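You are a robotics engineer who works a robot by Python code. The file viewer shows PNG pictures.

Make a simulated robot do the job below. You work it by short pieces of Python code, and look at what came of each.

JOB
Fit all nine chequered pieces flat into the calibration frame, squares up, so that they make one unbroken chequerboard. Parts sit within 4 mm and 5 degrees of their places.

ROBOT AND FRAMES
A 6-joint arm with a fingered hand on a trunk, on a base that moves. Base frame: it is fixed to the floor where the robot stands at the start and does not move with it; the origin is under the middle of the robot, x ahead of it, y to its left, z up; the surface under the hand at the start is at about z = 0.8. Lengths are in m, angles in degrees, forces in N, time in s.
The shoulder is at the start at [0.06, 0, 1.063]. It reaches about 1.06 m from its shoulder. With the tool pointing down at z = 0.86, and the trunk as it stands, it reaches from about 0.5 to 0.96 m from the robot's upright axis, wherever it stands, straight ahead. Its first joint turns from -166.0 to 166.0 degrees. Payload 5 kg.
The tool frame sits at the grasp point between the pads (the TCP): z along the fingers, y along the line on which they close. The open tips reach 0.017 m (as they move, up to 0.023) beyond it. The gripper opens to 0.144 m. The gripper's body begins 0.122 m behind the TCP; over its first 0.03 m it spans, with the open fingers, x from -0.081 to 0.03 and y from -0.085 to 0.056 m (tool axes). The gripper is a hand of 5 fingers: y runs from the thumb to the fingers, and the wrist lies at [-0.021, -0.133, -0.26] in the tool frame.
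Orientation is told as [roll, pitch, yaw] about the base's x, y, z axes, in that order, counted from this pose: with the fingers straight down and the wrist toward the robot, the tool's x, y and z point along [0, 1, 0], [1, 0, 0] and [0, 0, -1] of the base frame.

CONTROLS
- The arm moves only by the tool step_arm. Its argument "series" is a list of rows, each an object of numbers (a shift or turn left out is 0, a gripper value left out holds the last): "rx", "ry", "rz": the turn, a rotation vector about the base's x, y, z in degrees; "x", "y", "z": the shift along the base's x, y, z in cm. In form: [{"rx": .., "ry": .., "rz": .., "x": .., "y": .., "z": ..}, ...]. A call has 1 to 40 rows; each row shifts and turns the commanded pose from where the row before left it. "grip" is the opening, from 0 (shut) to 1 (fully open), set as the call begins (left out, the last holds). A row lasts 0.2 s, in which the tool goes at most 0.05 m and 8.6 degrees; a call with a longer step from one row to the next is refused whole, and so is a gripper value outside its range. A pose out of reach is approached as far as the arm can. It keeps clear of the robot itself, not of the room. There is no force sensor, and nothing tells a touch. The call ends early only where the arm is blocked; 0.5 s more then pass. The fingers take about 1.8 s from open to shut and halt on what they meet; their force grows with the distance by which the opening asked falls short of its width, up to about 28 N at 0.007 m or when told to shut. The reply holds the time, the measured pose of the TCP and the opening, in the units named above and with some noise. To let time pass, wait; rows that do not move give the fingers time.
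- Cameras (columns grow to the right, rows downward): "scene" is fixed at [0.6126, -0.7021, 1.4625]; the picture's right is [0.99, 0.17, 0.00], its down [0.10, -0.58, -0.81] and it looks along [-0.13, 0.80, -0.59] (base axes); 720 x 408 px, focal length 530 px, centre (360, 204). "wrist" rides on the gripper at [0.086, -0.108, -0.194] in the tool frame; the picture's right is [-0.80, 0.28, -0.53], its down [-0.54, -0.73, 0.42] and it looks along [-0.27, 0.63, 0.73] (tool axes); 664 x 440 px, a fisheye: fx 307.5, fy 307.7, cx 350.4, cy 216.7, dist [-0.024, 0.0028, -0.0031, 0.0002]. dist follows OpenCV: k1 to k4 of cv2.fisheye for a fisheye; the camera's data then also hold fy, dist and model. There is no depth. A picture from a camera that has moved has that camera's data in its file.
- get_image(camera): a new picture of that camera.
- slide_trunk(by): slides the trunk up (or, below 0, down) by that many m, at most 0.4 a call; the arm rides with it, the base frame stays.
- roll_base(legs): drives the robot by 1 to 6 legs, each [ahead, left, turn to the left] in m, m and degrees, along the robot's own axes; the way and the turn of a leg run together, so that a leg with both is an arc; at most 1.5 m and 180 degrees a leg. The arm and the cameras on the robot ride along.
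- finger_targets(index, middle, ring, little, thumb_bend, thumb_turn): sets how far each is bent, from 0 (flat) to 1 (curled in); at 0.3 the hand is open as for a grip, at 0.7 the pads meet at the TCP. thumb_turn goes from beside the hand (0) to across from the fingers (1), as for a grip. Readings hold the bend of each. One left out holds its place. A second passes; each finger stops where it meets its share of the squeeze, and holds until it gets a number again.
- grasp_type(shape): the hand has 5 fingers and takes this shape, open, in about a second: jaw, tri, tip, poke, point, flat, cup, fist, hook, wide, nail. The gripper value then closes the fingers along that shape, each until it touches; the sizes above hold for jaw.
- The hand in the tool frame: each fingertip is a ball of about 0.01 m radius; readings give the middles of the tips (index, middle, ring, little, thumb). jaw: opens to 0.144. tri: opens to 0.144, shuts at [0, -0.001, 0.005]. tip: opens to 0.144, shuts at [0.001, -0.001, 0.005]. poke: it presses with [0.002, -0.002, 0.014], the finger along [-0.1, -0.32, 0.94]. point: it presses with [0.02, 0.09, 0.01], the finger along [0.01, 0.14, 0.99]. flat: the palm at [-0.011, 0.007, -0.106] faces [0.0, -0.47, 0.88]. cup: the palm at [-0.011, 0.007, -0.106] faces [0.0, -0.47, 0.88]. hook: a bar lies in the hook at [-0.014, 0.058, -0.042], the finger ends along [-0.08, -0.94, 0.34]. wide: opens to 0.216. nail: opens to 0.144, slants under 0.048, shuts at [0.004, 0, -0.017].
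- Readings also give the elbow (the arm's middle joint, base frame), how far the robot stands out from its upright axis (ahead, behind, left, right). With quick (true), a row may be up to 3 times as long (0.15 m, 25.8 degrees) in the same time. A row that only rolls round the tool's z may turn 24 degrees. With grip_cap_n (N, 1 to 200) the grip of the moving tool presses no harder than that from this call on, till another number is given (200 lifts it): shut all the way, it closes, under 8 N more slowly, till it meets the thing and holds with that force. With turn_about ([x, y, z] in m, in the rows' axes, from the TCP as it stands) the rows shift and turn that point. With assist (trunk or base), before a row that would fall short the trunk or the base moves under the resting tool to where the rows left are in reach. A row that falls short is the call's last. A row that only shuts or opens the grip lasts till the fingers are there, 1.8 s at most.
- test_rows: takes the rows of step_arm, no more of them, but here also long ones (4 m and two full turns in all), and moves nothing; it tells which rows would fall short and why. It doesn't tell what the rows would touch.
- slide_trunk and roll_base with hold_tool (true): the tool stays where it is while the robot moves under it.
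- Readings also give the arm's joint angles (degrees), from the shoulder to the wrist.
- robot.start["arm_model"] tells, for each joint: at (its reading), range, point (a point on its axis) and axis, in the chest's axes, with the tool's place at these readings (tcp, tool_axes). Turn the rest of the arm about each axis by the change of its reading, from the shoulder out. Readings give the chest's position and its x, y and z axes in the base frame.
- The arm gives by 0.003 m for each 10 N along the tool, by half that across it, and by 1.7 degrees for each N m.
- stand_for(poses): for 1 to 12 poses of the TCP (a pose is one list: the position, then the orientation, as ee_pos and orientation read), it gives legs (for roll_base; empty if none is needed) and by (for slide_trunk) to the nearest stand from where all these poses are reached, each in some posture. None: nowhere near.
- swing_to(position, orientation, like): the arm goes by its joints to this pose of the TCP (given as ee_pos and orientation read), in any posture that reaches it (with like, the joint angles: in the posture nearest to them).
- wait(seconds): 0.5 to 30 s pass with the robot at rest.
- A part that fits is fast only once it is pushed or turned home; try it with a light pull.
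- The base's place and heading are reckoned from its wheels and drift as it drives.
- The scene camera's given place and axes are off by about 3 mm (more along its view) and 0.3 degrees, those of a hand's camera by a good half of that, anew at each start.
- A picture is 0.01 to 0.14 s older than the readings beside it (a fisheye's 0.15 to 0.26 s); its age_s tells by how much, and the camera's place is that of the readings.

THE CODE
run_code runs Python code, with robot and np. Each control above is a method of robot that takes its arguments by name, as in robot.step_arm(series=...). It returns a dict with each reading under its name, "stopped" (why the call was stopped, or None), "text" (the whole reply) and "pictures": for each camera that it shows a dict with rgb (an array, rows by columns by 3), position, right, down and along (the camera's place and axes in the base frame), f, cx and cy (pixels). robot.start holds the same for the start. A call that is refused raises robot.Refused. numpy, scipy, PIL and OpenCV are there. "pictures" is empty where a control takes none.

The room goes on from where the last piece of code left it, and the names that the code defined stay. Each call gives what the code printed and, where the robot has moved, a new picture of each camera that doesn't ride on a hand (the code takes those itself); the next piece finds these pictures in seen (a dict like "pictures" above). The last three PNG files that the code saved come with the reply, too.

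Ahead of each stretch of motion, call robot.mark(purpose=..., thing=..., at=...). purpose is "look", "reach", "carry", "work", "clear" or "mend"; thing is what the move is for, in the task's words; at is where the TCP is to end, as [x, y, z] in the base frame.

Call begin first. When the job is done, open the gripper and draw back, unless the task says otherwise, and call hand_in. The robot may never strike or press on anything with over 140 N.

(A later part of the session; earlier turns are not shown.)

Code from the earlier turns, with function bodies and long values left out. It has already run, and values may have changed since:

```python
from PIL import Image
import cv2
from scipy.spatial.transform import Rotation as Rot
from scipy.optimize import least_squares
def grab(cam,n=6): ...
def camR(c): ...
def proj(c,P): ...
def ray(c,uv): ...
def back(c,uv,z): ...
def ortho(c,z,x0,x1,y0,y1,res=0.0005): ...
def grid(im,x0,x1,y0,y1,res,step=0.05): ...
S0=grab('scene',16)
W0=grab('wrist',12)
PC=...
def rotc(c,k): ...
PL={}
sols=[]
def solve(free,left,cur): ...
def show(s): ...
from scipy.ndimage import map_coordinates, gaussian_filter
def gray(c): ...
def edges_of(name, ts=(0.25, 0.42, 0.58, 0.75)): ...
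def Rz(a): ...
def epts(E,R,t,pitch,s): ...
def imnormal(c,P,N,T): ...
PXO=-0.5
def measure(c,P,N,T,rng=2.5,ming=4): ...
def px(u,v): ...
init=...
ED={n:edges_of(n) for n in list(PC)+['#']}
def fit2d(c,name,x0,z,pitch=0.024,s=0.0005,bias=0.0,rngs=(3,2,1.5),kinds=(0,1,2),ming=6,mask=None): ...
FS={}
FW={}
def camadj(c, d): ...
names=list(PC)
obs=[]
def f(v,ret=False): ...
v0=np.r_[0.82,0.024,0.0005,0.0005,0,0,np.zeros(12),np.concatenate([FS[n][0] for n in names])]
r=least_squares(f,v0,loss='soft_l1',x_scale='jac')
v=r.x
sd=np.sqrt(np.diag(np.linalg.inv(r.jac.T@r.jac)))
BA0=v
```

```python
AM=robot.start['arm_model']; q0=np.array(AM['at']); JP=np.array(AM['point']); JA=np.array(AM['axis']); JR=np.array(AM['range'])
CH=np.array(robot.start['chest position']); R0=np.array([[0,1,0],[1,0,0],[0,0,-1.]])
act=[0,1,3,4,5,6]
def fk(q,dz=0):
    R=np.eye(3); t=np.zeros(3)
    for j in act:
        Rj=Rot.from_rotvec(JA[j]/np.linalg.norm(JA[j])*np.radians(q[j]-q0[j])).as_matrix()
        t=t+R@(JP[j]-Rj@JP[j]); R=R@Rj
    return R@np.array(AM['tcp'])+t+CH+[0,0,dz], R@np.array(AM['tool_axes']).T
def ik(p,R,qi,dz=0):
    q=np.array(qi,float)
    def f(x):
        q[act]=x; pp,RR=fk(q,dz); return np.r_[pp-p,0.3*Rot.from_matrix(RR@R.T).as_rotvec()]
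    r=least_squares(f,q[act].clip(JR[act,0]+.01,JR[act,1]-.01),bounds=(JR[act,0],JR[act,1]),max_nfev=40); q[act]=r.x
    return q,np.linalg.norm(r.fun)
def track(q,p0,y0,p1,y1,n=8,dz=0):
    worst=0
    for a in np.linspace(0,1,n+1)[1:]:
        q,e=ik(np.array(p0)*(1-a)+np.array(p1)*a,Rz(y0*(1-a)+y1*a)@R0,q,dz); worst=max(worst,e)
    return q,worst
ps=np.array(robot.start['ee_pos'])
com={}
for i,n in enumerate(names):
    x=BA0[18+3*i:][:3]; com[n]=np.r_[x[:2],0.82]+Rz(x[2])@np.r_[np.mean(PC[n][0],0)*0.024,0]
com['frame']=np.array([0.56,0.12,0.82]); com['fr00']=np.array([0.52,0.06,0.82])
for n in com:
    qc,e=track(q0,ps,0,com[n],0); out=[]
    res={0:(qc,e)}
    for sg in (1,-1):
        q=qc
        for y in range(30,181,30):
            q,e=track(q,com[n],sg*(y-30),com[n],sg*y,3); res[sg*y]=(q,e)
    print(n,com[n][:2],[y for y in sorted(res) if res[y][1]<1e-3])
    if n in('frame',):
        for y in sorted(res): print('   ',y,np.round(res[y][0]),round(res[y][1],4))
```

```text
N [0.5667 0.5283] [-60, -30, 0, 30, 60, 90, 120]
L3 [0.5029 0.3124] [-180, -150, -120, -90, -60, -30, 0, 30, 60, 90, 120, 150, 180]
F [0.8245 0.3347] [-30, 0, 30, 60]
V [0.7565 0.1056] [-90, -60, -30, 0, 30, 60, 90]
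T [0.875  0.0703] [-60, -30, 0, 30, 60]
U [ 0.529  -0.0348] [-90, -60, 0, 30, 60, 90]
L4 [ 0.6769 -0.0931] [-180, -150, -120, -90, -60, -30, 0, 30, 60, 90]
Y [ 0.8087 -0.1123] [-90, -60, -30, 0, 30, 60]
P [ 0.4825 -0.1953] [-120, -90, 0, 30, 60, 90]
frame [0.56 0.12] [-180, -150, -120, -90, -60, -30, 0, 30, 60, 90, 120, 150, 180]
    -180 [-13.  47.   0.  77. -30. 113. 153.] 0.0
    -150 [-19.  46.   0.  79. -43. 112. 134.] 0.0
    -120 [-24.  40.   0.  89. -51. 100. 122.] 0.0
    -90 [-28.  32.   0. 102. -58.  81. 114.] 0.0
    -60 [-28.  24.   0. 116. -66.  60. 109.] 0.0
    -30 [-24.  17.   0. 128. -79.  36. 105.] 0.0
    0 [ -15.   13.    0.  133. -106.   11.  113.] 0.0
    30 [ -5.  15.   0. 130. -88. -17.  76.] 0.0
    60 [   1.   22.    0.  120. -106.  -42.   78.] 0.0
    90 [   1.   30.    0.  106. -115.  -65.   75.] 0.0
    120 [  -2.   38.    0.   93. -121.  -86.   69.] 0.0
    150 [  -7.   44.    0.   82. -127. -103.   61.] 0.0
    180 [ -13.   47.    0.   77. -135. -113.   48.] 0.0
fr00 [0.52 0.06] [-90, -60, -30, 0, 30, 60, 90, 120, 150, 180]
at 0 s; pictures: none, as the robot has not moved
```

```python
def smin(q,dz):
    p,R=fk(q,dz); J=[]
    for j in act:
        qq=q.copy(); qq[j]+=0.01; p2,R2=fk(qq,dz); J.append(np.r_[p2-p,0.3*Rot.from_matrix(R2@R.T).as_rotvec()]/np.radians(0.01))
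    return np.linalg.svd(np.array(J))[1][-1]
tests=[('U',-6.7),('F',8.6),('T',-30),('T',60),('N',80),('Y',-97),('Y',-7),('V',4.4),('V',-85.6),('L4',-64),('L4',25.6),('L3',-23),('L3',-113),('P',1),('P',91),('frame',-4.5),('frame',85.5),('frame',-94.5),('fr00',-4.5),('fr00',-94.5),('fr00',85.5)]
for dz in (0,-0.1,-0.18,-0.25):
    print('dz',dz)
    qs,_=ik(ps,R0,q0,dz)
    for n,y in tests:
        q,e=track(qs,ps,0,com[n]+[0,0,0.1],0,6,dz); q,e=track(q,com[n]+[0,0,0.1],0,com[n]+[0,0,0.005],y,8,dz)
        print('  ',n,y,np.round(q[act]),'err %.4f smin %.3f'%(e,smin(q,dz)))
```

```text
dz 0
   U -6.7 [   8.    7.  140.  164.    5. -167.] err 0.0034 smin 0.010
   F 8.6 [-25.  56.  60. -29.  34.  22.] err 0.0000 smin 0.066
   T -30 [-10.  56.  61. -49.  46.  52.] err 0.0000 smin 0.069
   T 60 [  4.  82.  12.  10.  85. -96.] err 0.0009 smin 0.000
   N 80 [-38.  45.  79.  34.  41. -85.] err 0.0000 smin 0.073
   Y -97 [ -2.  67.  40. -67.  98.  77.] err 0.0000 smin 0.045
   Y -7 [ 11.  43.  83.   3.  20. -15.] err 0.0000 smin 0.046
   V 4.4 [ -8.  36.  96. -13.  13.   8.] err 0.0000 smin 0.031
   V -85.6 [-20.  57.  58. -65.  94.  89.] err 0.0000 smin 0.068
   L4 -64 [ -2.  32. 103. -67.  50.  93.] err 0.0000 smin 0.090
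   L4 25.6 [  19.   31.  104.   49.   34. -101.] err 0.0000 smin 0.065
   L3 -23 [-48.  23. 117. -70.  49. 103.] err 0.0000 smin 0.092
   L3 -113 [-43.  47.  76. -50. 112. 124.] err 0.0000 smin 0.083
   P 1 [  37.   10.  136.   76.   25. -120.] err 0.0000 smin 0.046
   P 91 [  36.   33.  100.    4.   88. -168.] err 0.0000 smin 0.117
   frame -4.5 [-17.  13. 133. -95.  15. 105.] err 0.0000 smin 0.026
   frame 85.5 [   2.   28.  109.   32.   62. -138.] err 0.0000 smin 0.114
   frame -94.5 [-28.  33. 100. -57.  85. 115.] err 0.0000 smin 0.110
   fr00 -4.5 [  -9.    6.  142. -119.   10.  125.] err 0.0000 smin 0.018
   fr00 -94.5 [-23.  26. 113. -58.  78. 118.] err 0.0000 smin 0.120
   fr00 85.5 [   9.   24.  115.   30.   64. -145.] err 0.0000 smin 0.121
dz -0.1
   U -6.7 [  7.  -7. 137.  -3.  15.  -4.] err 0.0000 smin 0.028
   F 8.6 [-25.  50.  56. -27.  45.  13.] err 0.0000 smin 0.069
   T -30 [-10.  50.  57. -46.  56.  41.] err 0.0000 smin 0.068
   T 60 [  4.  75.  12.   7.  92. -94.] err 0.0076 smin 0.000
   N 80 [-38.  38.  76.  23.  50. -77.] err 0.0000 smin 0.085
   Y -97 [ -2.  63.  34. -72. 110.  65.] err 0.0000 smin 0.034
   Y -7 [ 11.  36.  80.  -3.  32. -15.] err 0.0000 smin 0.072
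   V 4.4 [ -8.  27.  93. -11.  26.   0.] err 0.0000 smin 0.058
   V -85.6 [-20.  51.  54. -69. 105.  78.] err 0.0000 smin 0.062
   L4 -64 [ -2.  23. 100. -61.  59.  78.] err 0.0000 smin 0.102
   L4 25.6 [ 19.  22. 101.  33.  43. -87.] err 0.0000 smin 0.083
   L3 -23 [-48.  12. 115. -63.  59.  86.] err 0.0000 smin 0.108
   L3 -113 [-43.  40.  73. -59. 126. 113.] err 0.0000 smin 0.074
   P 1 [ 37.  -3. 133.  42.  33. -87.] err 0.0000 smin 0.064
   P 91 [  36.   25.   97.   -2.  101. -168.] err 0.0000 smin 0.115
   frame -4.5 [-17.   0. 129. -46.  23.  50.] err 0.0000 smin 0.044
   frame 85.5 [   2.   19.  106.   23.   72. -131.] err 0.0000 smin 0.122
   frame -94.5 [-28.  25.  97. -61.  98. 104.] err 0.0000 smin 0.108
   fr00 -4.5 [ -9.  -8. 138. -35.  18.  35.] err 0.0000 smin 0.034
   fr00 -94.5 [-23.  16. 110. -60.  91. 105.] err 0.0000 smin 0.120
   fr00 85.5 [   9.   14.  112.   21.   76. -138.] err 0.0000 smin 0.128
dz -0.18
   U -6.7 [  7. -14. 131.  -7.  30.  -8.] err 0.0000 smin 0.053
   F 8.6 [-25.  48.  48. -28.  57.   7.] err 0.0000 smin 0.059
   T -30 [-10.  47.  49. -46.  66.  32.] err 0.0000 smin 0.059
   T 60 [  4.  69.  12.   4.  96. -93.] err 0.0193 smin 0.000
   N 80 [-38.  35.  70.  16.  59. -73.] err 0.0000 smin 0.085
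   Y -97 [ -2.  68.  12. -84. 129.  45.] err 0.0023 smin 0.000
   Y -7 [ 11.  32.  74.  -7.  43. -17.] err 0.0000 smin 0.091
   V 4.4 [ -8.  23.  88. -13.  37.  -4.] err 0.0000 smin 0.080
   V -85.6 [-20.  49.  46. -75. 117.  66.] err 0.0000 smin 0.049
   L4 -64 [ -2.  18.  95. -59.  68.  67.] err 0.0000 smin 0.105
   L4 25.6 [ 19.  17.  96.  23.  52. -79.] err 0.0000 smin 0.098
   L3 -23 [-48.   7. 109. -61.  68.  73.] err 0.0000 smin 0.116
   L3 -113 [-43.  37.  67. -71. 143.  99.] err 0.0000 smin 0.056
   P 1 [ 37.  -9. 127.  26.  44. -74.] err 0.0000 smin 0.081
   P 91 [  36.   20.   92.   -8.  113. -169.] err 0.0000 smin 0.109
   frame -4.5 [-17.  -6. 124. -35.  35.  31.] err 0.0000 smin 0.065
   frame 85.5 [   2.   14.  101.   17.   82. -126.] err 0.0000 smin 0.121
   frame -94.5 [-28.  20.  92. -66. 109.  93.] err 0.0000 smin 0.101
   fr00 -4.5 [ -9. -15. 132. -25.  32.  17.] err 0.0000 smin 0.057
   fr00 -94.5 [-23.  10. 105. -64. 103.  95.] err 0.0000 smin 0.115
   fr00 85.5 [   9.    8.  107.   14.   86. -134.] err 0.0000 smin 0.127
dz -0.25
   U -6.7 [  7. -17. 124. -11.  43. -11.] err 0.0000 smin 0.071
   F 8.6 [-25.  50.  36. -30.  70.  -0.] err 0.0149 smin 0.040
   T -30 [-10.  49.  37. -47.  78.  22.] err 0.0014 smin 0.041
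   T 60 [  4.  64.  12.   3.  99. -92.] err 0.0342 smin 0.000
   N 80 [-38.  34.  62.   9.  69. -70.] err 0.0000 smin 0.078
   Y -97 [ -2.  63.  12. -87. 132.  40.] err 0.0178 smin 0.000
   Y -7 [ 11.  30.  67. -11.  53. -19.] err 0.0000 smin 0.083
   V 4.4 [ -8.  21.  81. -15.  48.  -8.] err 0.0000 smin 0.096
   V -85.6 [-20.  52.  31. -85. 132.  50.] err 0.0000 smin 0.028
   L4 -64 [ -2.  15.  88. -59.  76.  57.] err 0.0000 smin 0.102
   L4 25.6 [ 19.  14.  90.  16.  61. -75.] err 0.0000 smin 0.104
   L3 -23 [-48.   4. 103. -60.  77.  63.] err 0.0000 smin 0.115
   L3 -113 [-43.  35.  60. -90. 164.  78.] err 0.0036 smin 0.025
   P 1 [ 37. -13. 120.  16.  54. -68.] err 0.0000 smin 0.094
   P 91 [  36.   18.   85.  -15.  125. -172.] err 0.0000 smin 0.098
   frame -4.5 [-17. -10. 117. -32.  46.  21.] err 0.0000 smin 0.082
   frame 85.5 [   2.   11.   94.   11.   91. -124.] err 0.0000 smin 0.117
   frame -94.5 [-28.  17.  86. -72. 121.  82.] err 0.0000 smin 0.091
   fr00 -4.5 [ -9. -19. 125. -24.  45.   9.] err 0.0000 smin 0.073
   fr00 -94.5 [-23.   7.  98. -70. 114.  84.] err 0.0000 smin 0.107
   fr00 85.5 [   9.    5.  101.    9.   96. -132.] err 0.0000 smin 0.123
at 0 s; pictures: none, as the robot has not moved
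```

```python
def Rof(o): return Rot.from_euler('xyz',o,degrees=True).as_matrix()@R0
def state(n=6):
    rs=[robot.get_image(camera='wrist') for i in range(n)]
    return rs
def brief(r):
    print('t',r['time'],'stop',r['stopped'],'pos',r['ee_pos'],'ori',r['orientation'],'w',r['width'],'tips',r['fingertips'][0],r['fingertips'][4],'q',r['joint angles'],'chest',r['chest position'])
robot.mark(purpose='reach',thing='U-shaped chequered piece',at=[0.529,-0.032,0.80])
r=robot.grasp_type(shape='tip'); print(r['text'])
r=robot.slide_trunk(by=-0.12); print(r['text'])
r=robot.get_image(camera='wrist'); print(r.keys()); print(r['text'])
W1=grab('wrist',8)
Image.fromarray(W1['rgb'].astype(np.uint8)).resize((1328,880),Image.BICUBIC).save('w.png')
```

```text
time: 0.9
ee_pos: [0.4268, -0.2861, 1.0707]
orientation: [-0.1, 0.0, -0.1]
width: 0.1401
shape: tip
bend: [0.32, 0.9, 0.94, 0.93, 0.31, 0.97]
fingertips: [[0.0014, 0.0761, 0.0064], [-0.0129, -0.0044, -0.0599], [-0.0363, -0.0102, -0.0759], [-0.0521, -0.0129, -0.0798], [0.0001, -0.0826, 0.0033]]
joint angles: [52.6, -9.1, 0.0, 116.8, 19.3, 62.8, -86.7]
elbow: [0.0499, 0.0158, 1.4175]
trunk travel left (down, up): [-0.472, 0.118]
robot x, y, heading: [0.0, -0.002, -0.0]
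stands out: [0.517, 0.319, 0.319, 0.375]
chest position: [0.0001, -0.0007, 1.0631]
chest axes: [[1.0, 0.0, -0.0002], [0.0, 1.0, 0.0002], [0.0002, -0.0002, 1.0]]
time: 2.9
ee_pos: [0.427, -0.287, 0.9504]
orientation: [0.0, 0.0, 0.0]
width: 0.1401
shape: tip
bend: [0.32, 0.93, 0.95, 0.96, 0.31, 0.97]
fingertips: [[0.0014, 0.0761, 0.0064], [-0.0132, -0.0057, -0.0662], [-0.0361, -0.0105, -0.0794], [-0.0519, -0.0119, -0.0869], [0.0001, -0.0826, 0.0033]]
joint angles: [52.7, -8.9, 0.0, 117.0, 19.6, 62.6, -87.1]
elbow: [0.0502, 0.0153, 1.304]
trunk travel left (down, up): [-0.352, 0.238]
robot x, y, heading: [0.0, -0.002, -0.0]
stands out: [0.517, 0.319, 0.319, 0.375]
chest position: [0.0, -0.0003, 0.9465]
chest axes: [[1.0, 0.0, -0.0002], [0.0, 1.0, 0.0003], [0.0002, -0.0003, 1.0]]
dict_keys(['stopped', 'text', 'taken', 'pictures'])
taken
at 3 s; pictures: scene, w.png
```

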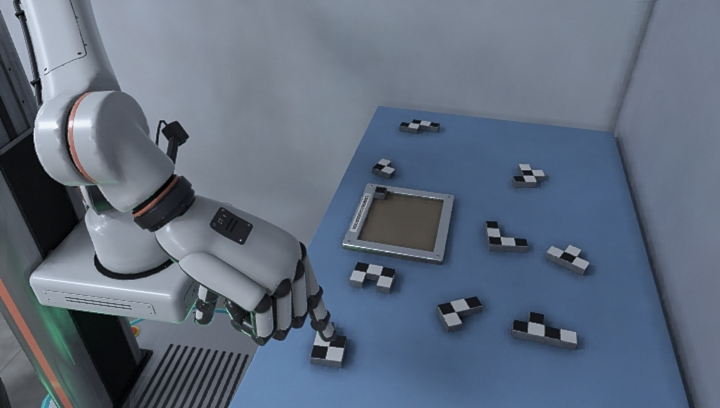

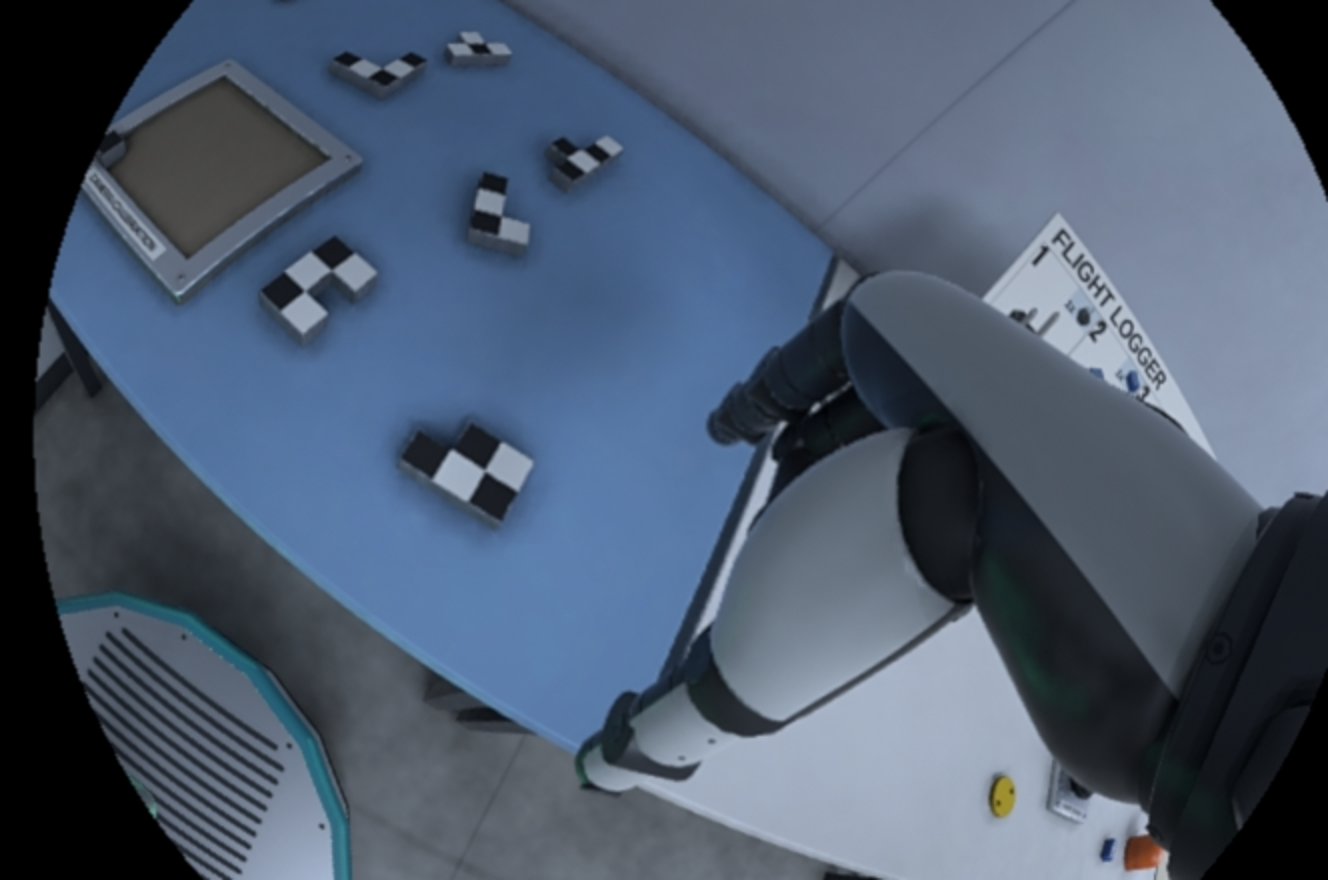

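```python
from scipy.interpolate import CubicSpline, PchipInterpolator
CMD={'p':np.array([0.427,-0.2868,0.9505]),'R':R0.copy()}
LOG=[]
def yaw_of(R): 
    M=R@R0.T; return np.degrees(np.arctan2(M[1,0],M[0,0]))
def plan(wps,R1=None,vmax=0.04,wmax=7.5,nmin=2,rot_win=(0,1)):
    P=np.array([CMD['p']]+[np.array(w,float) for w in wps])
    # round the corners of the polyline
    pts=[P[0]]
    for i in range(1,len(P)-1):
        a,b,c=P[i-1],P[i],P[i+1]; r=min(0.03,0.5*np.linalg.norm(b-a),0.5*np.linalg.norm(c-b))
        s=b+(a-b)/np.linalg.norm(a-b)*r; e=b+(c-b)/np.linalg.norm(c-b)*r
        for t in np.linspace(0,1,9): pts.append((1-t)**2*s+2*t*(1-t)*b+t*t*e)
    pts.append(P[-1]); pts=np.array(pts); L=np.r_[0,np.cumsum(np.linalg.norm(np.diff(pts,axis=0),axis=1)+1e-9)]
    Ra=CMD['R']; R1=Ra if R1 is None else R1
    if isinstance(R1,tuple): # (orientation, total yaw change) for long turns
        R1,dy=R1
    else: dy=(yaw_of(R1)-yaw_of(Ra)+180)%360-180
    rest=Rot.from_matrix(R1@(Rz(dy)@Ra).T).as_rotvec()
    for n in range(nmin,41):
        t=np.linspace(0,1,n+1); k=min(0.3,2.5/n)
        vv=np.minimum(1,np.minimum((t[1:]+t[:-1])/2,1-(t[1:]+t[:-1])/2)/k); s=np.r_[0,np.cumsum(vv)]/vv.sum()
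        pp=np.stack([np.interp(s*L[-1],L,pts[:,i]) for i in range(3)],1)
        a=((s-rot_win[0])/(rot_win[1]-rot_win[0])).clip(0,1)
        RR=[Rot.from_rotvec(rest*x).as_matrix()@Rz(dy*x)@Ra for x in a]
        dp=np.diff(pp,axis=0); dr=np.array([np.degrees(Rot.from_matrix(RR[i+1]@RR[i].T).as_rotvec()) for i in range(n)])
        if np.linalg.norm(dp,axis=1).max()<=vmax and np.linalg.norm(dr,axis=1).max()<=wmax: break
    rows=[dict(x=float(d[0]*100),y=float(d[1]*100),z=float(d[2]*100),rx=float(w[0]),ry=float(w[1]),rz=float(w[2])) for d,w in zip(dp,dr)]
    return rows,pp[-1],RR[-1]
def go(wps,R1=None,grip=None,cap=None,test=False,**kw):
    rows,p,R=plan(wps,R1,**kw)
    if test: print(len(rows),robot.test_rows(series=rows)['text']); return
    a=dict(series=rows)
    if grip is not None: a['grip']=float(grip)
    if cap is not None: a['grip_cap_n']=cap
    r=robot.step_arm(**a); CMD['p'],CMD['R']=p,R; LOG.append(r); brief(r)
    print('   cmd',p,'yaw %.2f'%yaw_of(R),'meas-cmd mm',np.round((np.array(r['ee_pos'])-p)*1000,1),'rows',len(rows))
    return r
robot.mark(purpose='reach',thing='U-shaped chequered piece',at=[0.529,-0.032,0.81])
go([[0.527,-0.034,0.865]],Rz(-6.7)@R0,test=True)
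r=go([[0.527,-0.034,0.865]],Rz(-6.7)@R0,grip=0.66)
print(r['text'],r['pictures'].keys())
ps_=[robot.get_image(camera='wrist')['pictures']['wrist'] for i in range(8)]
for p in ps_: print(p['position'],p['right'],p['along'])
W2=grab('wrist',10); S2=grab('scene',10)
Image.fromarray(W2['rgb'].astype(np.uint8)).resize((1660,1100),Image.BICUBIC).save('w.png')
```

```text
10 every row is in reach
fingertips at the last pose, as now bent (base frame): [[0.603, -0.04, 0.859], [0.52, -0.045, 0.931], [0.513, -0.067, 0.944], [0.51, -0.083, 0.952], [0.445, -0.023, 0.862]]
t 5.5 stop None pos [0.5288, -0.0308, 0.8645] ori [0.0, 0.3, -6.7] w 0.0963 tips [0.0, 0.0574, 0.0055] [-0.0001, -0.0573, 0.0046] q [6.3, -12.3, 0.0, 132.8, -7.4, 26.2, -5.6] chest [0.0002, 0.0002, 0.9464]
   cmd [ 0.527 -0.034  0.865] yaw -6.70 meas-cmd mm [ 1.8  3.2 -0.5] rows 10
time: 5.5
ee_pos: [0.5288, -0.0308, 0.8645]
orientation: [0.0, 0.3, -6.7]
width: 0.0963
shape: tip
bend: [0.43, 0.93, 0.95, 0.96, 0.43, 0.99]
fingertips: [[0.0, 0.0574, 0.0055], [-0.0131, -0.0059, -0.0676], [-0.0346, -0.0102, -0.0792], [-0.0519, -0.0119, -0.0869], [-0.0001, -0.0573, 0.0046]]
joint angles: [6.3, -12.3, 0.0, 132.8, -7.4, 26.2, -5.6]
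elbow: [0.024, 0.004, 1.2971]
joints allow a turn about the tool's z of: [0.0, 0.0]
trunk travel left (down, up): [-0.352, 0.238]
robot x, y, heading: [0.0, -0.002, -0.0]
stands out: [0.61, 0.319, 0.319, 0.319]
chest position: [0.0002, 0.0002, 0.9464]
chest axes: [[1.0, 0.0001, -0.0004], [-0.0001, 1.0, -0.0003], [0.0004, 0.0003, 1.0]] dict_keys([])
[0.4326 0.0678 1.0591] [ 0.1886 -0.8241  0.5341] [ 0.5882 -0.3407 -0.7334]
[0.4326 0.0678 1.0591] [ 0.1886 -0.8241  0.5341] [ 0.5882 -0.3407 -0.7334]
[0.4326 0.0678 1.0591] [ 0.1886 -0.8241  0.5341] [ 0.5882 -0.3407 -0.7334]
[0.4326 0.0678 1.0591] [ 0.1886 -0.8241  0.5341] [ 0.5882 -0.3407 -0.7334]
[0.4326 0.0678 1.0591] [ 0.1886 -0.8241  0.5341] [ 0.5882 -0.3407 -0.7334]
[0.4326 0.0678 1.0591] [ 0.1886 -0.8241  0.5341] [ 0.5882 -0.3407 -0.7334]
[0.4326 0.0678 1.0591] [ 0.1886 -0.8241  0.5341] [ 0.5882 -0.3407 -0.7334]
[0.4326 0.0678 1.0591] [ 0.1886 -0.8241  0.5341] [ 0.5882 -0.3407 -0.7334]
at 5 s; pictures: scene, w.png
```

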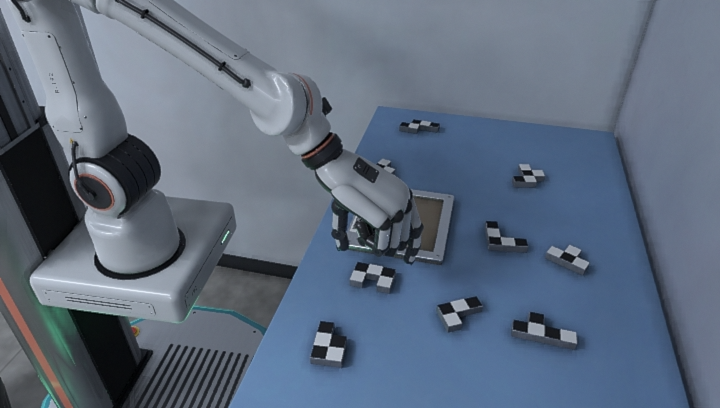

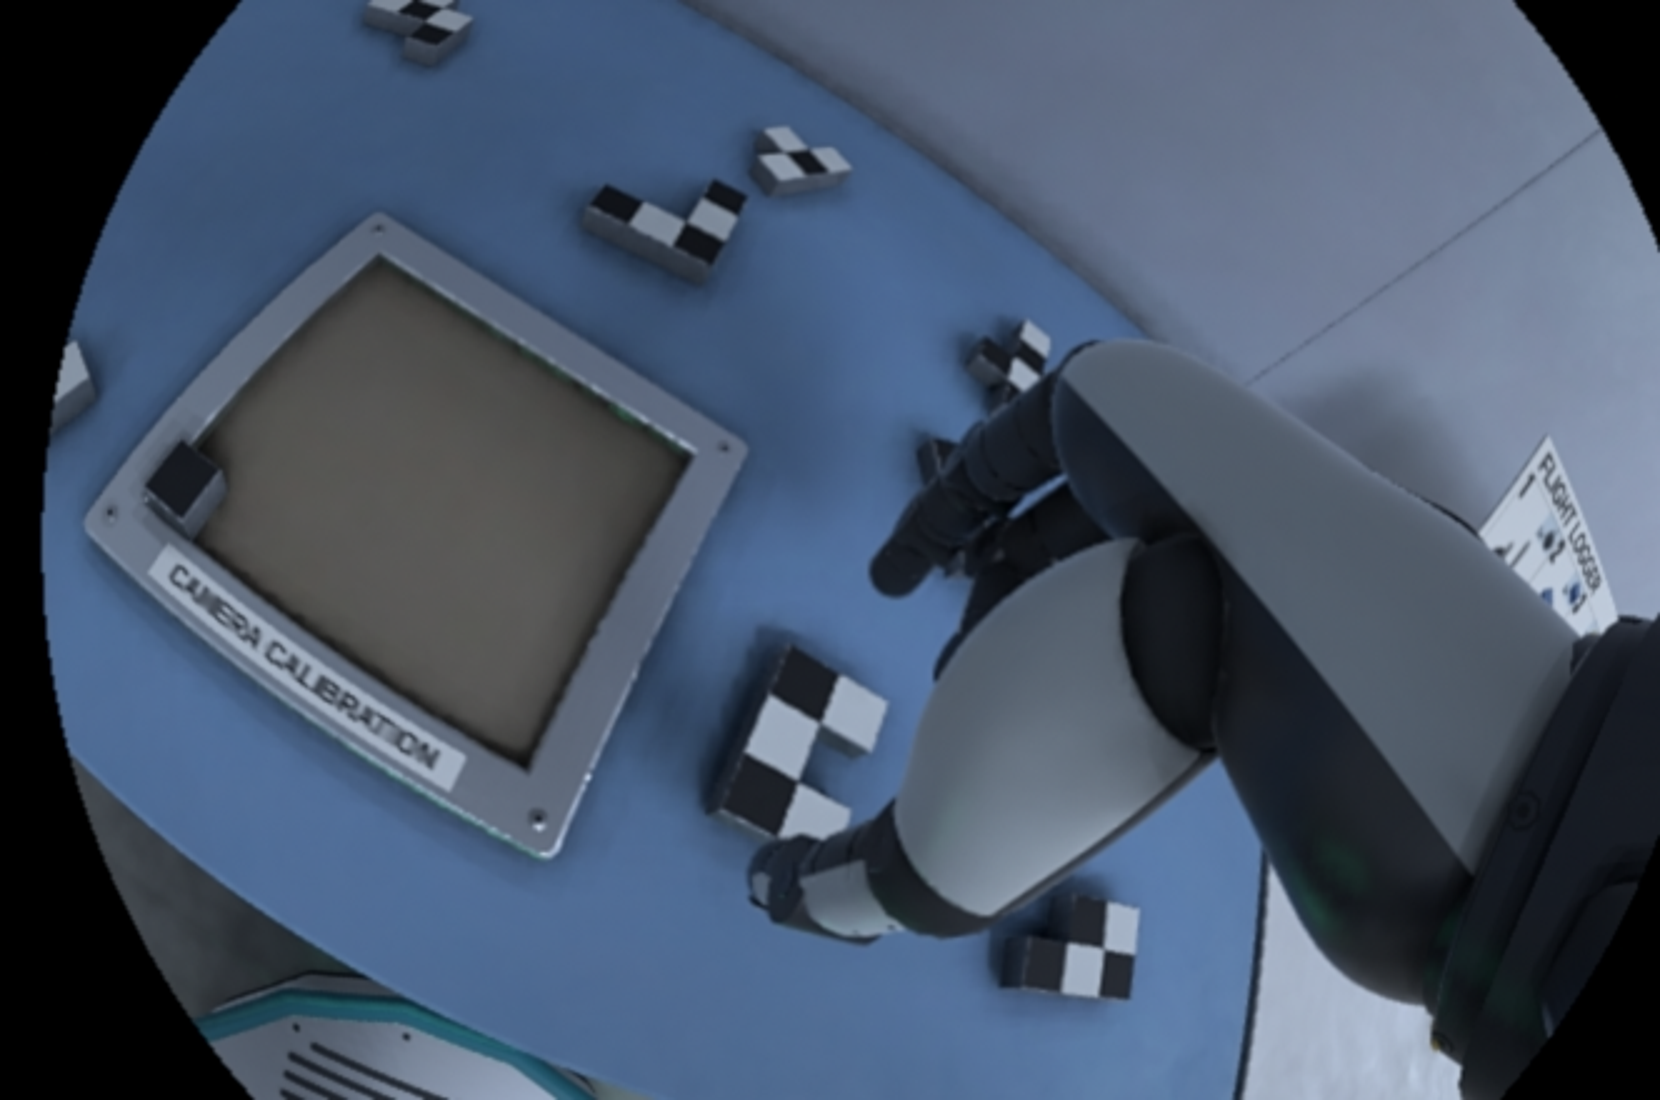

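```python
def crop(c,box,s,fn=None,gam=0.7):
    im=np.array(Image.fromarray(c['rgb'].clip(0,255).astype(np.uint8)).crop(box).resize(((box[2]-box[0])*s,(box[3]-box[1])*s),Image.BICUBIC))
    im=(255*(im/255.)**gam).astype(np.uint8)
    if fn: Image.fromarray(im).save(fn)
    return im
W2=grab('wrist',24)
crop(W2,(265,205,385,385),8,'a.png'); crop(W2,(25,70,310,350),5,'b.png'); crop(W2,(220,40,350,125),10,'c.png');
for W,rr in ((W0,robot.start),(W2,LOG[-1])):
    Rt=Rof(rr['orientation']); print((W['position']-rr['ee_pos'])@Rt, camR(W)@Rt)
print(W1['position'],camR(W1)@R0)
```

```text
[ 0.0865 -0.107  -0.1935] [[-0.7967  0.2829 -0.534 ]
 [-0.5416 -0.7264  0.4231]
 [-0.2682  0.6263  0.732 ]]
[ 0.0867 -0.1081 -0.194 ] [[-0.7965  0.2807 -0.5356]
 [-0.5412 -0.726   0.4243]
 [-0.2698  0.6278  0.7301]]
[ 0.3183 -0.1988  1.1449] [[-0.7968  0.2832 -0.5338]
 [-0.5416 -0.7262  0.4233]
 [-0.2678  0.6264  0.7321]]
at 5 s; pictures: a.png, b.png, c.png
```

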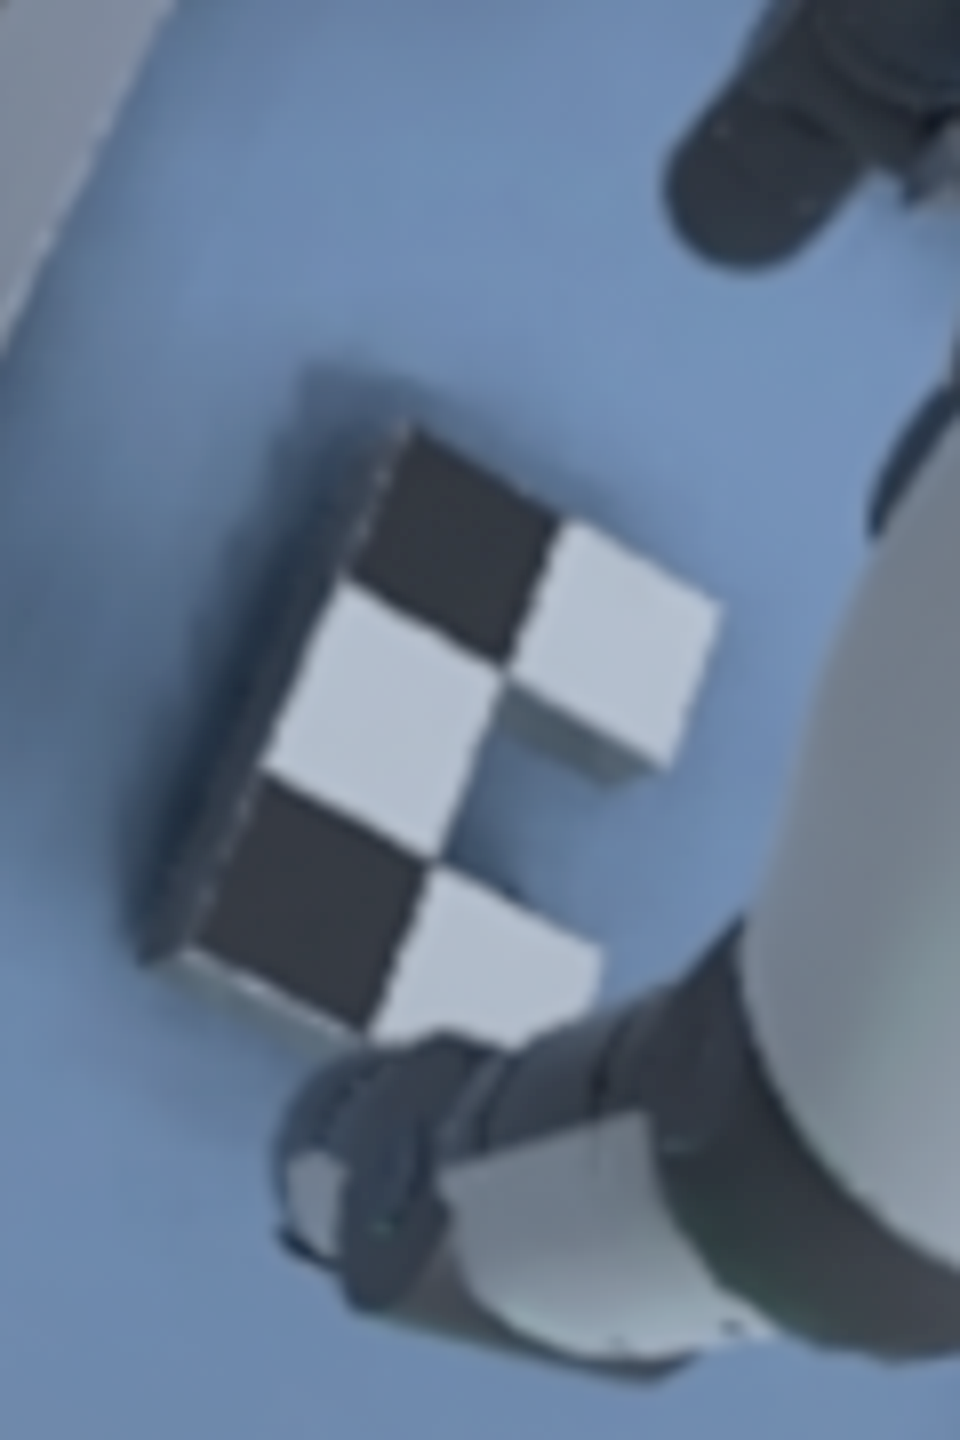

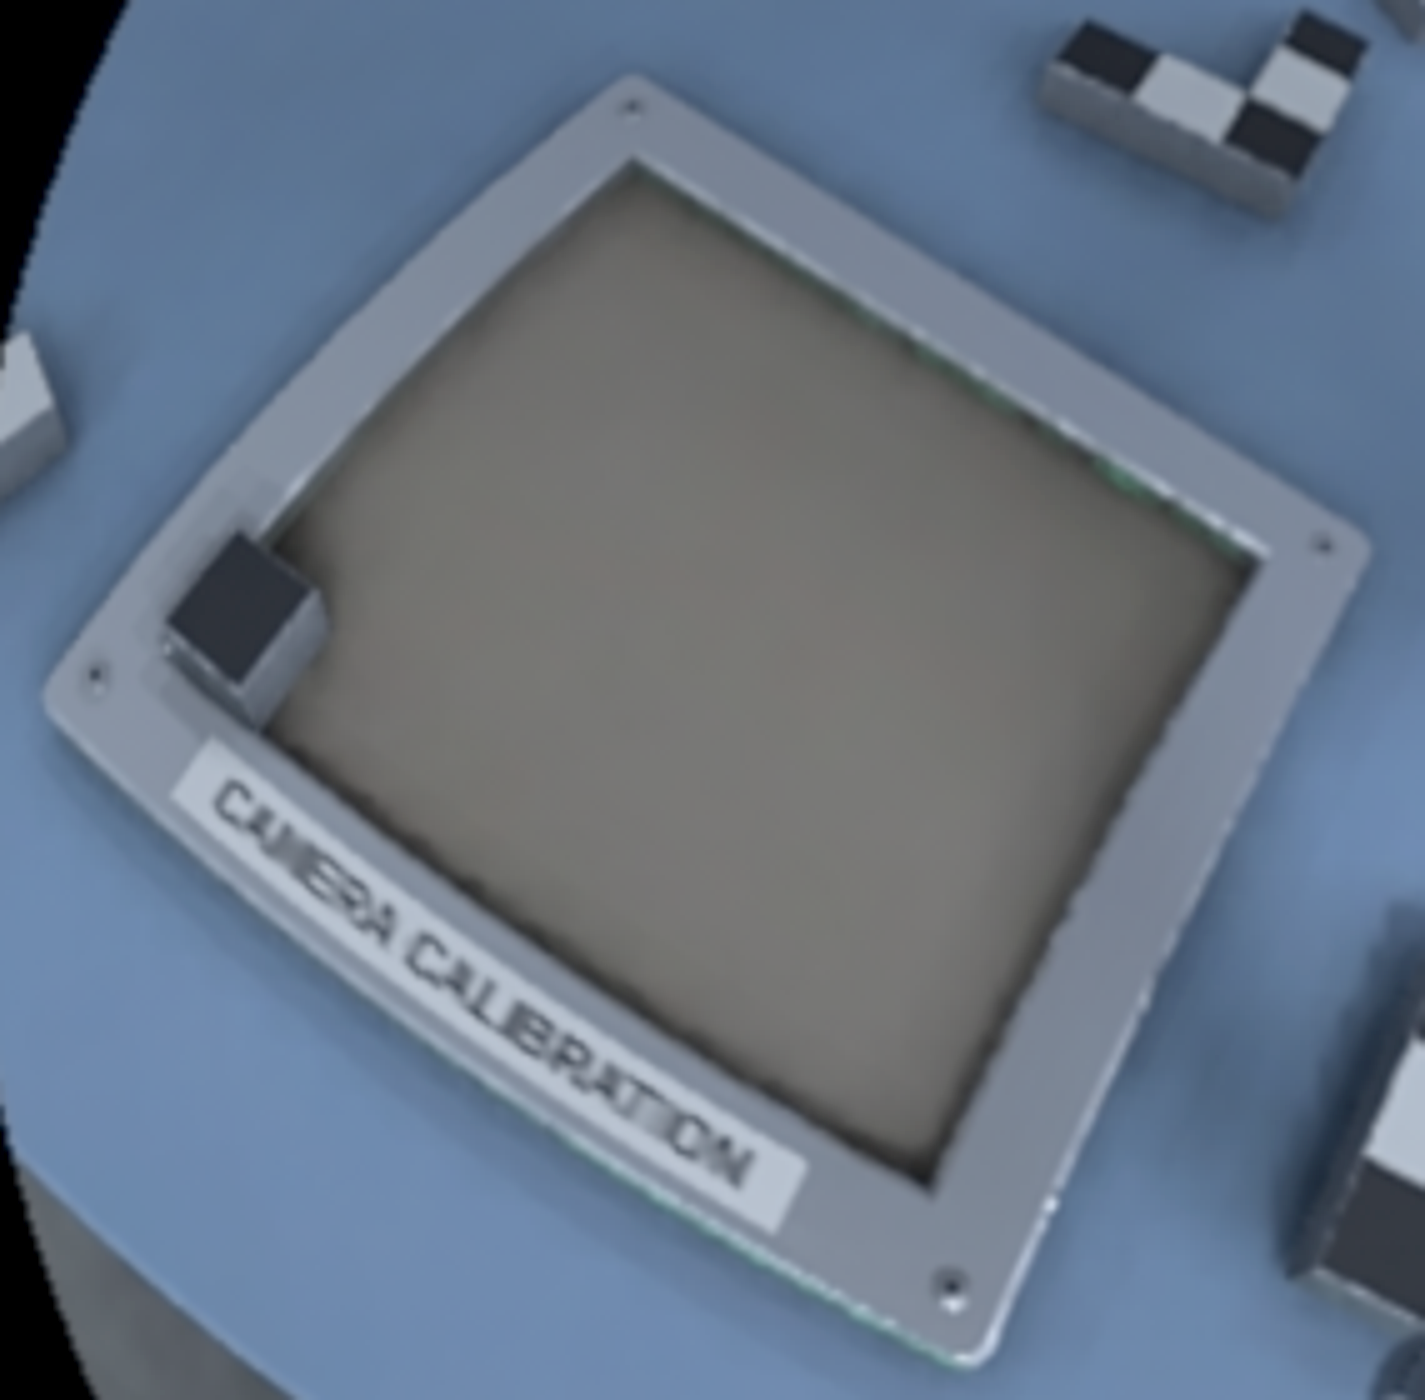

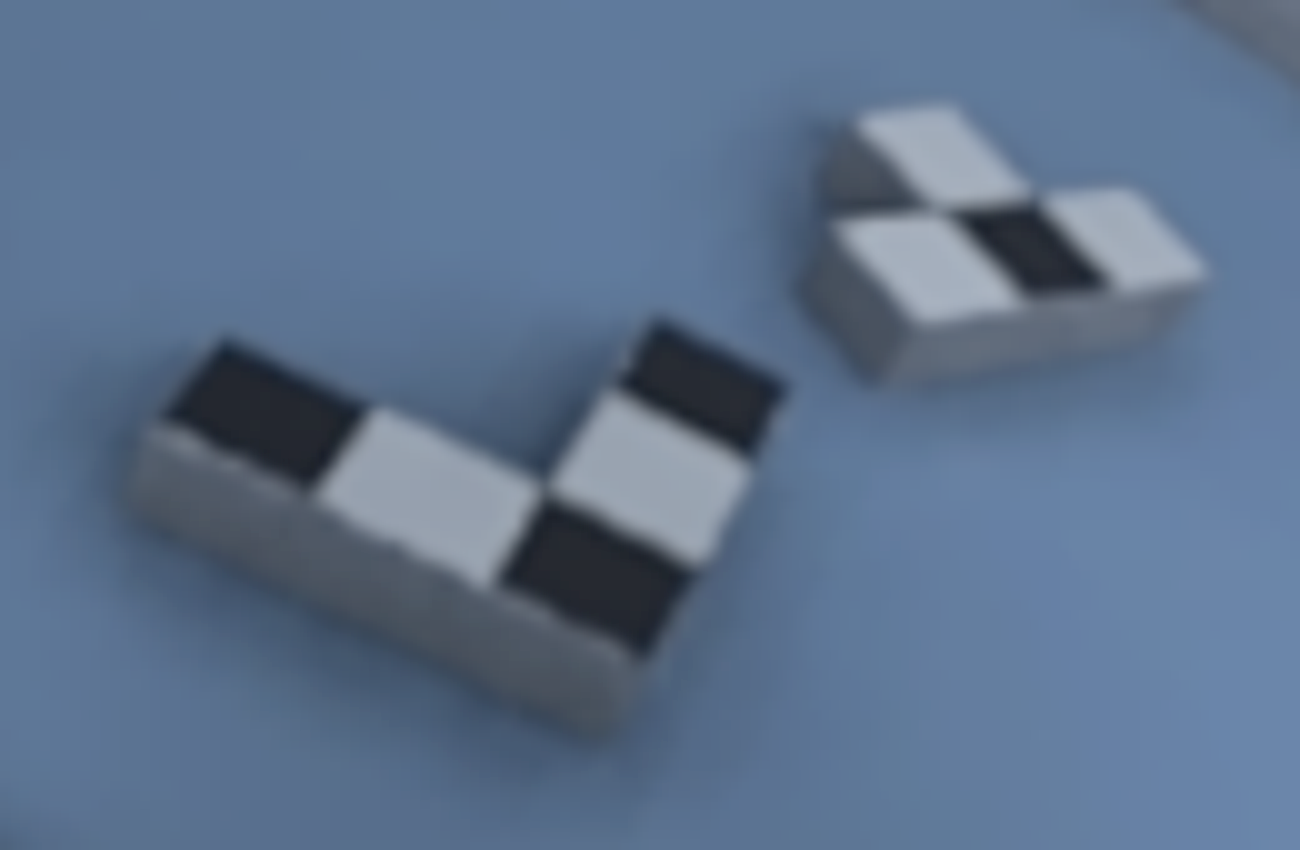

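```python
def gray(c):
    if 'gl' not in c: c['gl']=(((c['rgb'].astype(float)/255).clip(0,1)**2.2)@np.array([0.4,0.45,0.15]))*255
    return c['gl']
for c in (S0,W0,W1,W2): gray(c)
def overlay(c,items,box,s,fn,gam=0.7):
    im=crop(c,box,s,None,gam).copy()
    for P,col in items:
        uv=P if P.shape[-1]==2 else proj(c,P)
        for u,v in uv: cv2.circle(im,(int(round((u-box[0])*s*16)),int(round((v-box[1])*s*16))),24,col,-1,cv2.LINE_AA,4)
    if fn: Image.fromarray(im).save(fn)
    return im
X0={n:BA0[18+3*i:][:3].copy() for i,n in enumerate(names)}
def meas_piece(c,n,x0,z,pitch=0.024,s=0.001,mask=None):
    x,rms,k=fit2d(c,n,x0,z,pitch,s,0,(5,3,2,1.5),ming=2,mask=mask)
    E=ED[n]; P,N,T=epts(E,Rz(x[2]),np.array([x[0],x[1],z]),pitch,s); m,nn,ok,st=measure(c,P,N,T,1.5,2)
    res=((m-proj(c,P))*nn).sum(1); ok&=np.abs(res)<0.7
    if mask is not None: ok&=mask(P,m)
    return x,(n,E[ok],m[ok],nn[ok],np.minimum(st[ok]/15,1)),np.std(res[ok])
def fit2d(c,name,x0,z,pitch=0.024,s=0.0005,bias=0.0,rngs=(3,2,1.5),kinds=(0,1,2),ming=2,mask=None):
    E=ED[name]; E=E[np.isin(E[:,6],kinds)]; x=np.array(x0,float)
    for rng in rngs:
        P,N,T=epts(E,Rz(x[2]),np.array([x[0],x[1],z]),pitch,s); m,n,ok,st=measure(c,P,N,T,rng,ming)
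        if mask is not None: ok&=mask(P,m)
        if ok.sum()<6: return x,None,0
        w=np.minimum(st/25,1)[ok]
        def f(x):
            P,_,_=epts(E,Rz(x[2]),np.array([x[0],x[1],z]),pitch,s)
            return (((m-proj(c,P))*n).sum(1)-bias)[ok]*w
        r=least_squares(f,x,loss='cauchy',f_scale=0.15*rng,x_scale=[1e-3,1e-3,1]); x=r.x
    return x,np.sqrt(np.mean(r.fun**2)),ok.sum()
IM={'S0':S0,'W0':W0,'W1':W1,'W2':W2}
vis={'S0':names,'W0':['F','V','T','U','L4','Y','P'],'W1':['V','T','U','L4','Y','P'],'W2':['V','T','U','P']}
OBS=[]
for k in IM:
    for n in vis[k]:
        z=0.81; x0=X0[n].copy()
        if k=='S0': x0=np.r_[back(S0,proj(S0,np.r_[FS[n][0][:2],0.82]),z)[:2],x0[2]]
        x,o,sd_=meas_piece(IM[k],n,x0,z); OBS.append((k,)+o); print(k,n,x,len(o[1]),round(sd_,3))
B=(0.44,0.69,0.0,0.26)
a=ortho(W2,0.805,*B,0.00025); Image.fromarray(grid((255*(a/255.)**0.7).astype(np.uint8),*B,0.00025,0.02)).save('a.png')
```

```text
S0 N [  0.523    0.5425 -10.7773] 61 0.203
S0 L3 [  0.4843   0.325  -22.7099] 40 0.184
S0 F [0.7993 0.3277 8.6009] 64 0.195
S0 V [0.7381 0.1016 4.1183] 64 0.262
S0 T [  0.8471   0.0878 -30.3134] 52 0.179
S0 U [ 0.4971 -0.0368 -6.5947] 63 0.254
S0 L4 [ 0.6529 -0.0872 26.0327] 51 0.264
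S0 Y [ 0.7704 -0.1049 -7.0443] 62 0.294
S0 P [ 0.4669 -0.2072  1.1261] 54 0.259
W0 F [0.8046 0.3091 8.9033] 62 0.137
W0 V [0.7445 0.0882 4.7744] 64 0.158
W0 T [  0.8529   0.0753 -30.2102] 52 0.129
W0 U [ 0.5048 -0.0482 -6.5986] 64 0.187
W0 L4 [ 0.6597 -0.0972 25.1883] 48 0.2
W0 Y [ 0.7774 -0.1152 -6.4064] 62 0.158
W0 P [ 0.4746 -0.2162  0.9047] 56 0.187
W1 V [0.7441 0.091  4.4689] 64 0.176
W1 T [  0.8528   0.0782 -30.5349] 52 0.145
W1 U [ 0.5037 -0.0459 -6.5792] 64 0.222
W1 L4 [ 0.6593 -0.0955 26.1786] 47 0.23
W1 Y [ 0.777  -0.113  -6.6567] 61 0.171
W1 P [ 0.4733 -0.2145  0.8676] 57 0.242
W2 V [0.7468 0.0869 3.8549] 60 0.323
W2 T [  0.8575   0.073  -29.4986] 52 0.267
W2 U [ 0.5041 -0.0513 -6.7399] 48 0.342
W2 P [ 0.4734 -0.2223  1.09  ] 48 0.294
at 5 s; pictures: a.png
```

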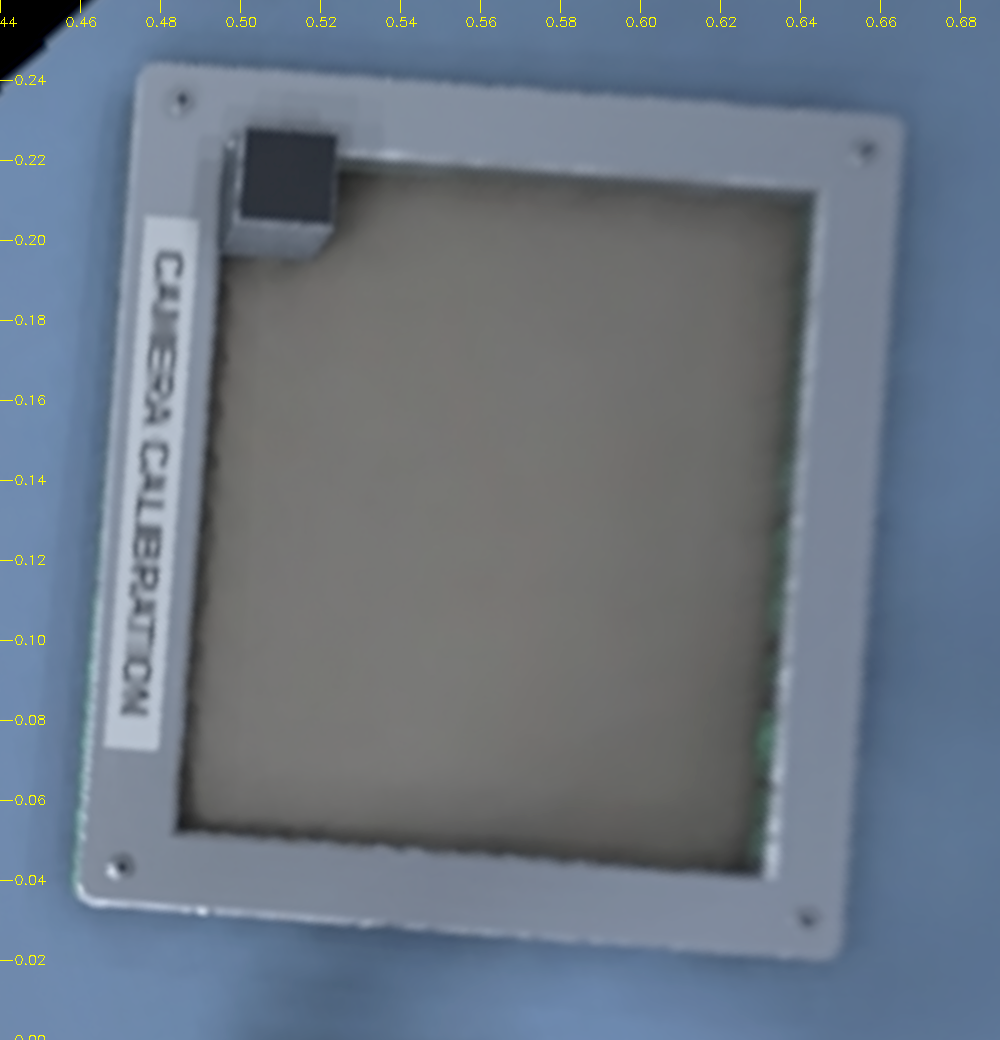

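```python
G=dict(zt=0.812,pitch=0.024,sw=0.001,sb=0.001,bS=0.,bW=0.,fx=0.5631,fy=0.1325,fa=-4.2,zr=0.807,zb=0.816,bx=0.,by=0.,
       sx=0.0857,sy=0.0965,iL=-0.0735,iB=-0.0855,iR=0.0735,iT=0.0855,lL=-0.0922,lR=-0.0792,lB=-0.0665,lT=0.0665)
def Fw(g,L): return np.asarray(L)@Rz(g['fa']).T+[g['fx'],g['fy'],0]
# frame lines: name, axis of the offset, sample positions along, bright->dark sign
FL={'iL':(0,np.linspace(-0.078,0.05,17),+1),'iB':(1,np.linspace(-0.066,0.066,17),+1),
    'iR':(0,np.linspace(-0.078,0.078,17),-1),'iT':(1,np.linspace(-0.04,0.066,14),-1),
    'lL':(0,np.linspace(-0.063,0.063,14),-1),'lR':(0,np.linspace(-0.063,0.063,14),+1),
    'lB':(1,np.linspace(-0.089,-0.082,3),-1),'lT':(1,np.linspace(-0.089,-0.082,3),+1)}
def line_pts(g,k,ts):
    ax,_,sg=FL[k]; L=np.zeros((len(ts),3)); L[:,ax]=g[k]; L[:,1-ax]=ts; L[:,2]=g['zr']
    N=np.zeros((len(ts),3)); N[:,ax]=sg; R=Rz(g['fa'])
    return Fw(g,L),N@R.T,np.cross(N,[0,0,1])@R.T
def screws(g): return Fw(g,[[a*g['sx'],b*g['sy'],g['zr']-0.0003] for a,b in ((-1,-1),(1,-1),(1,1),(-1,1))])
def block(g,E): return epts(E,Rz(g['fa']),Fw(g,[-2.5*g['pitch']+g['bx'],3*g['pitch']+g['by'],g['zb']]),g['pitch'],g['sb'])
def darkspot(c,uv,rad=3):
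    g=gaussian_filter(c['rgb'].mean(2),0.8); u0,v0=uv
    us,vs=np.meshgrid(np.arange(-rad,rad+.01,0.1)+u0,np.arange(-rad,rad+.01,0.1)+v0)
    a=map_coordinates(g,[vs+PXO,us+PXO],order=3,mode='nearest'); k=np.unravel_index(a.argmin(),a.shape)
    return np.array([us[k],vs[k]]),np.median(a)-a.min()
def localise(k,c,g):
    # rough shift of the frame in this picture, from the screws
    h=dict(g); sp=[darkspot(c,uv,3)[0] for uv in proj(c,screws(g))]; return sp
FO=[]
man={'S0':[(335+14.0,150+90.9),(335+103.0,150+105.6),(335+114.4,150+46.6),(335+36.5,150+35.8)],
     'W0':[(30+568/8,60+1004/8),(30+1092/8,60+537/8),(30+655/8,60+160/8),(30+151/8,60+534/8)],
     'W2':[(25+951/5,70+1285/5),(25+1324/5,70+544/5),(25+632/5,70+105/5),(25+96/5,70+674/5)]}
SO=[]
for k in man:
    c=IM[k]; sp=np.array([darkspot(c,np.array(u),1.5)[0] for u in man[k]]); SO.append((k,[0,1,2,3],sp))
    g=dict(G); 
    def f(x): g['fx'],g['fy'],g['fa']=x; return (proj(c,screws(g))-sp).ravel()
    r=least_squares(f,[g['fx'],g['fy'],g['fa']],x_scale=[1e-3,1e-3,1]); f(r.x); print(k,r.x,r.fun)
    its=[]
    for ln in FL:
        if k=='S0' and ln in('lL','lR','iT'): continue
        P,N,T=line_pts(g,ln,FL[ln][1]); m,nn,ok,st=measure(c,P,N,T,1.8,1.0)
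        FO.append((k,ln,FL[ln][1][ok],m[ok],nn[ok],np.minimum(st[ok]/12,1))); its+=[(m[ok],(255,0,0))]
    E=ED['#']; P,N,T=block(g,E); m,nn,ok,st=measure(c,P,N,T,2.5,1.0); FO.append((k,'#',E[ok],m[ok],nn[ok],np.minimum(st[ok]/12,1))); its+=[(m[ok],(255,255,0)),(sp,(0,255,0))]
    overlay(c,its,{'S0':(335,175,465,275),'W0':(30,60,200,220),'W2':(25,70,310,350)}[k],{'S0':9,'W0':7,'W2':5}[k],k+'.png')
```

```text
S0 [ 0.5556  0.1476 -4.4317] [-0.3613 -0.1368  0.2416 -0.0051  0.458  -0.1133 -0.3435  0.1309]
W0 [ 0.5638  0.134  -4.4559] [ 0.0426  0.6814  0.9269 -0.099  -0.1487 -0.6592 -1.0492 -0.6073]
W2 [ 0.5629  0.132  -4.4709] [ 0.6014  0.6727  0.5445 -0.2969 -0.1069 -0.7348 -1.1111 -0.542 ]
at 5 s; pictures: S0.png, W0.png, W2.png
```

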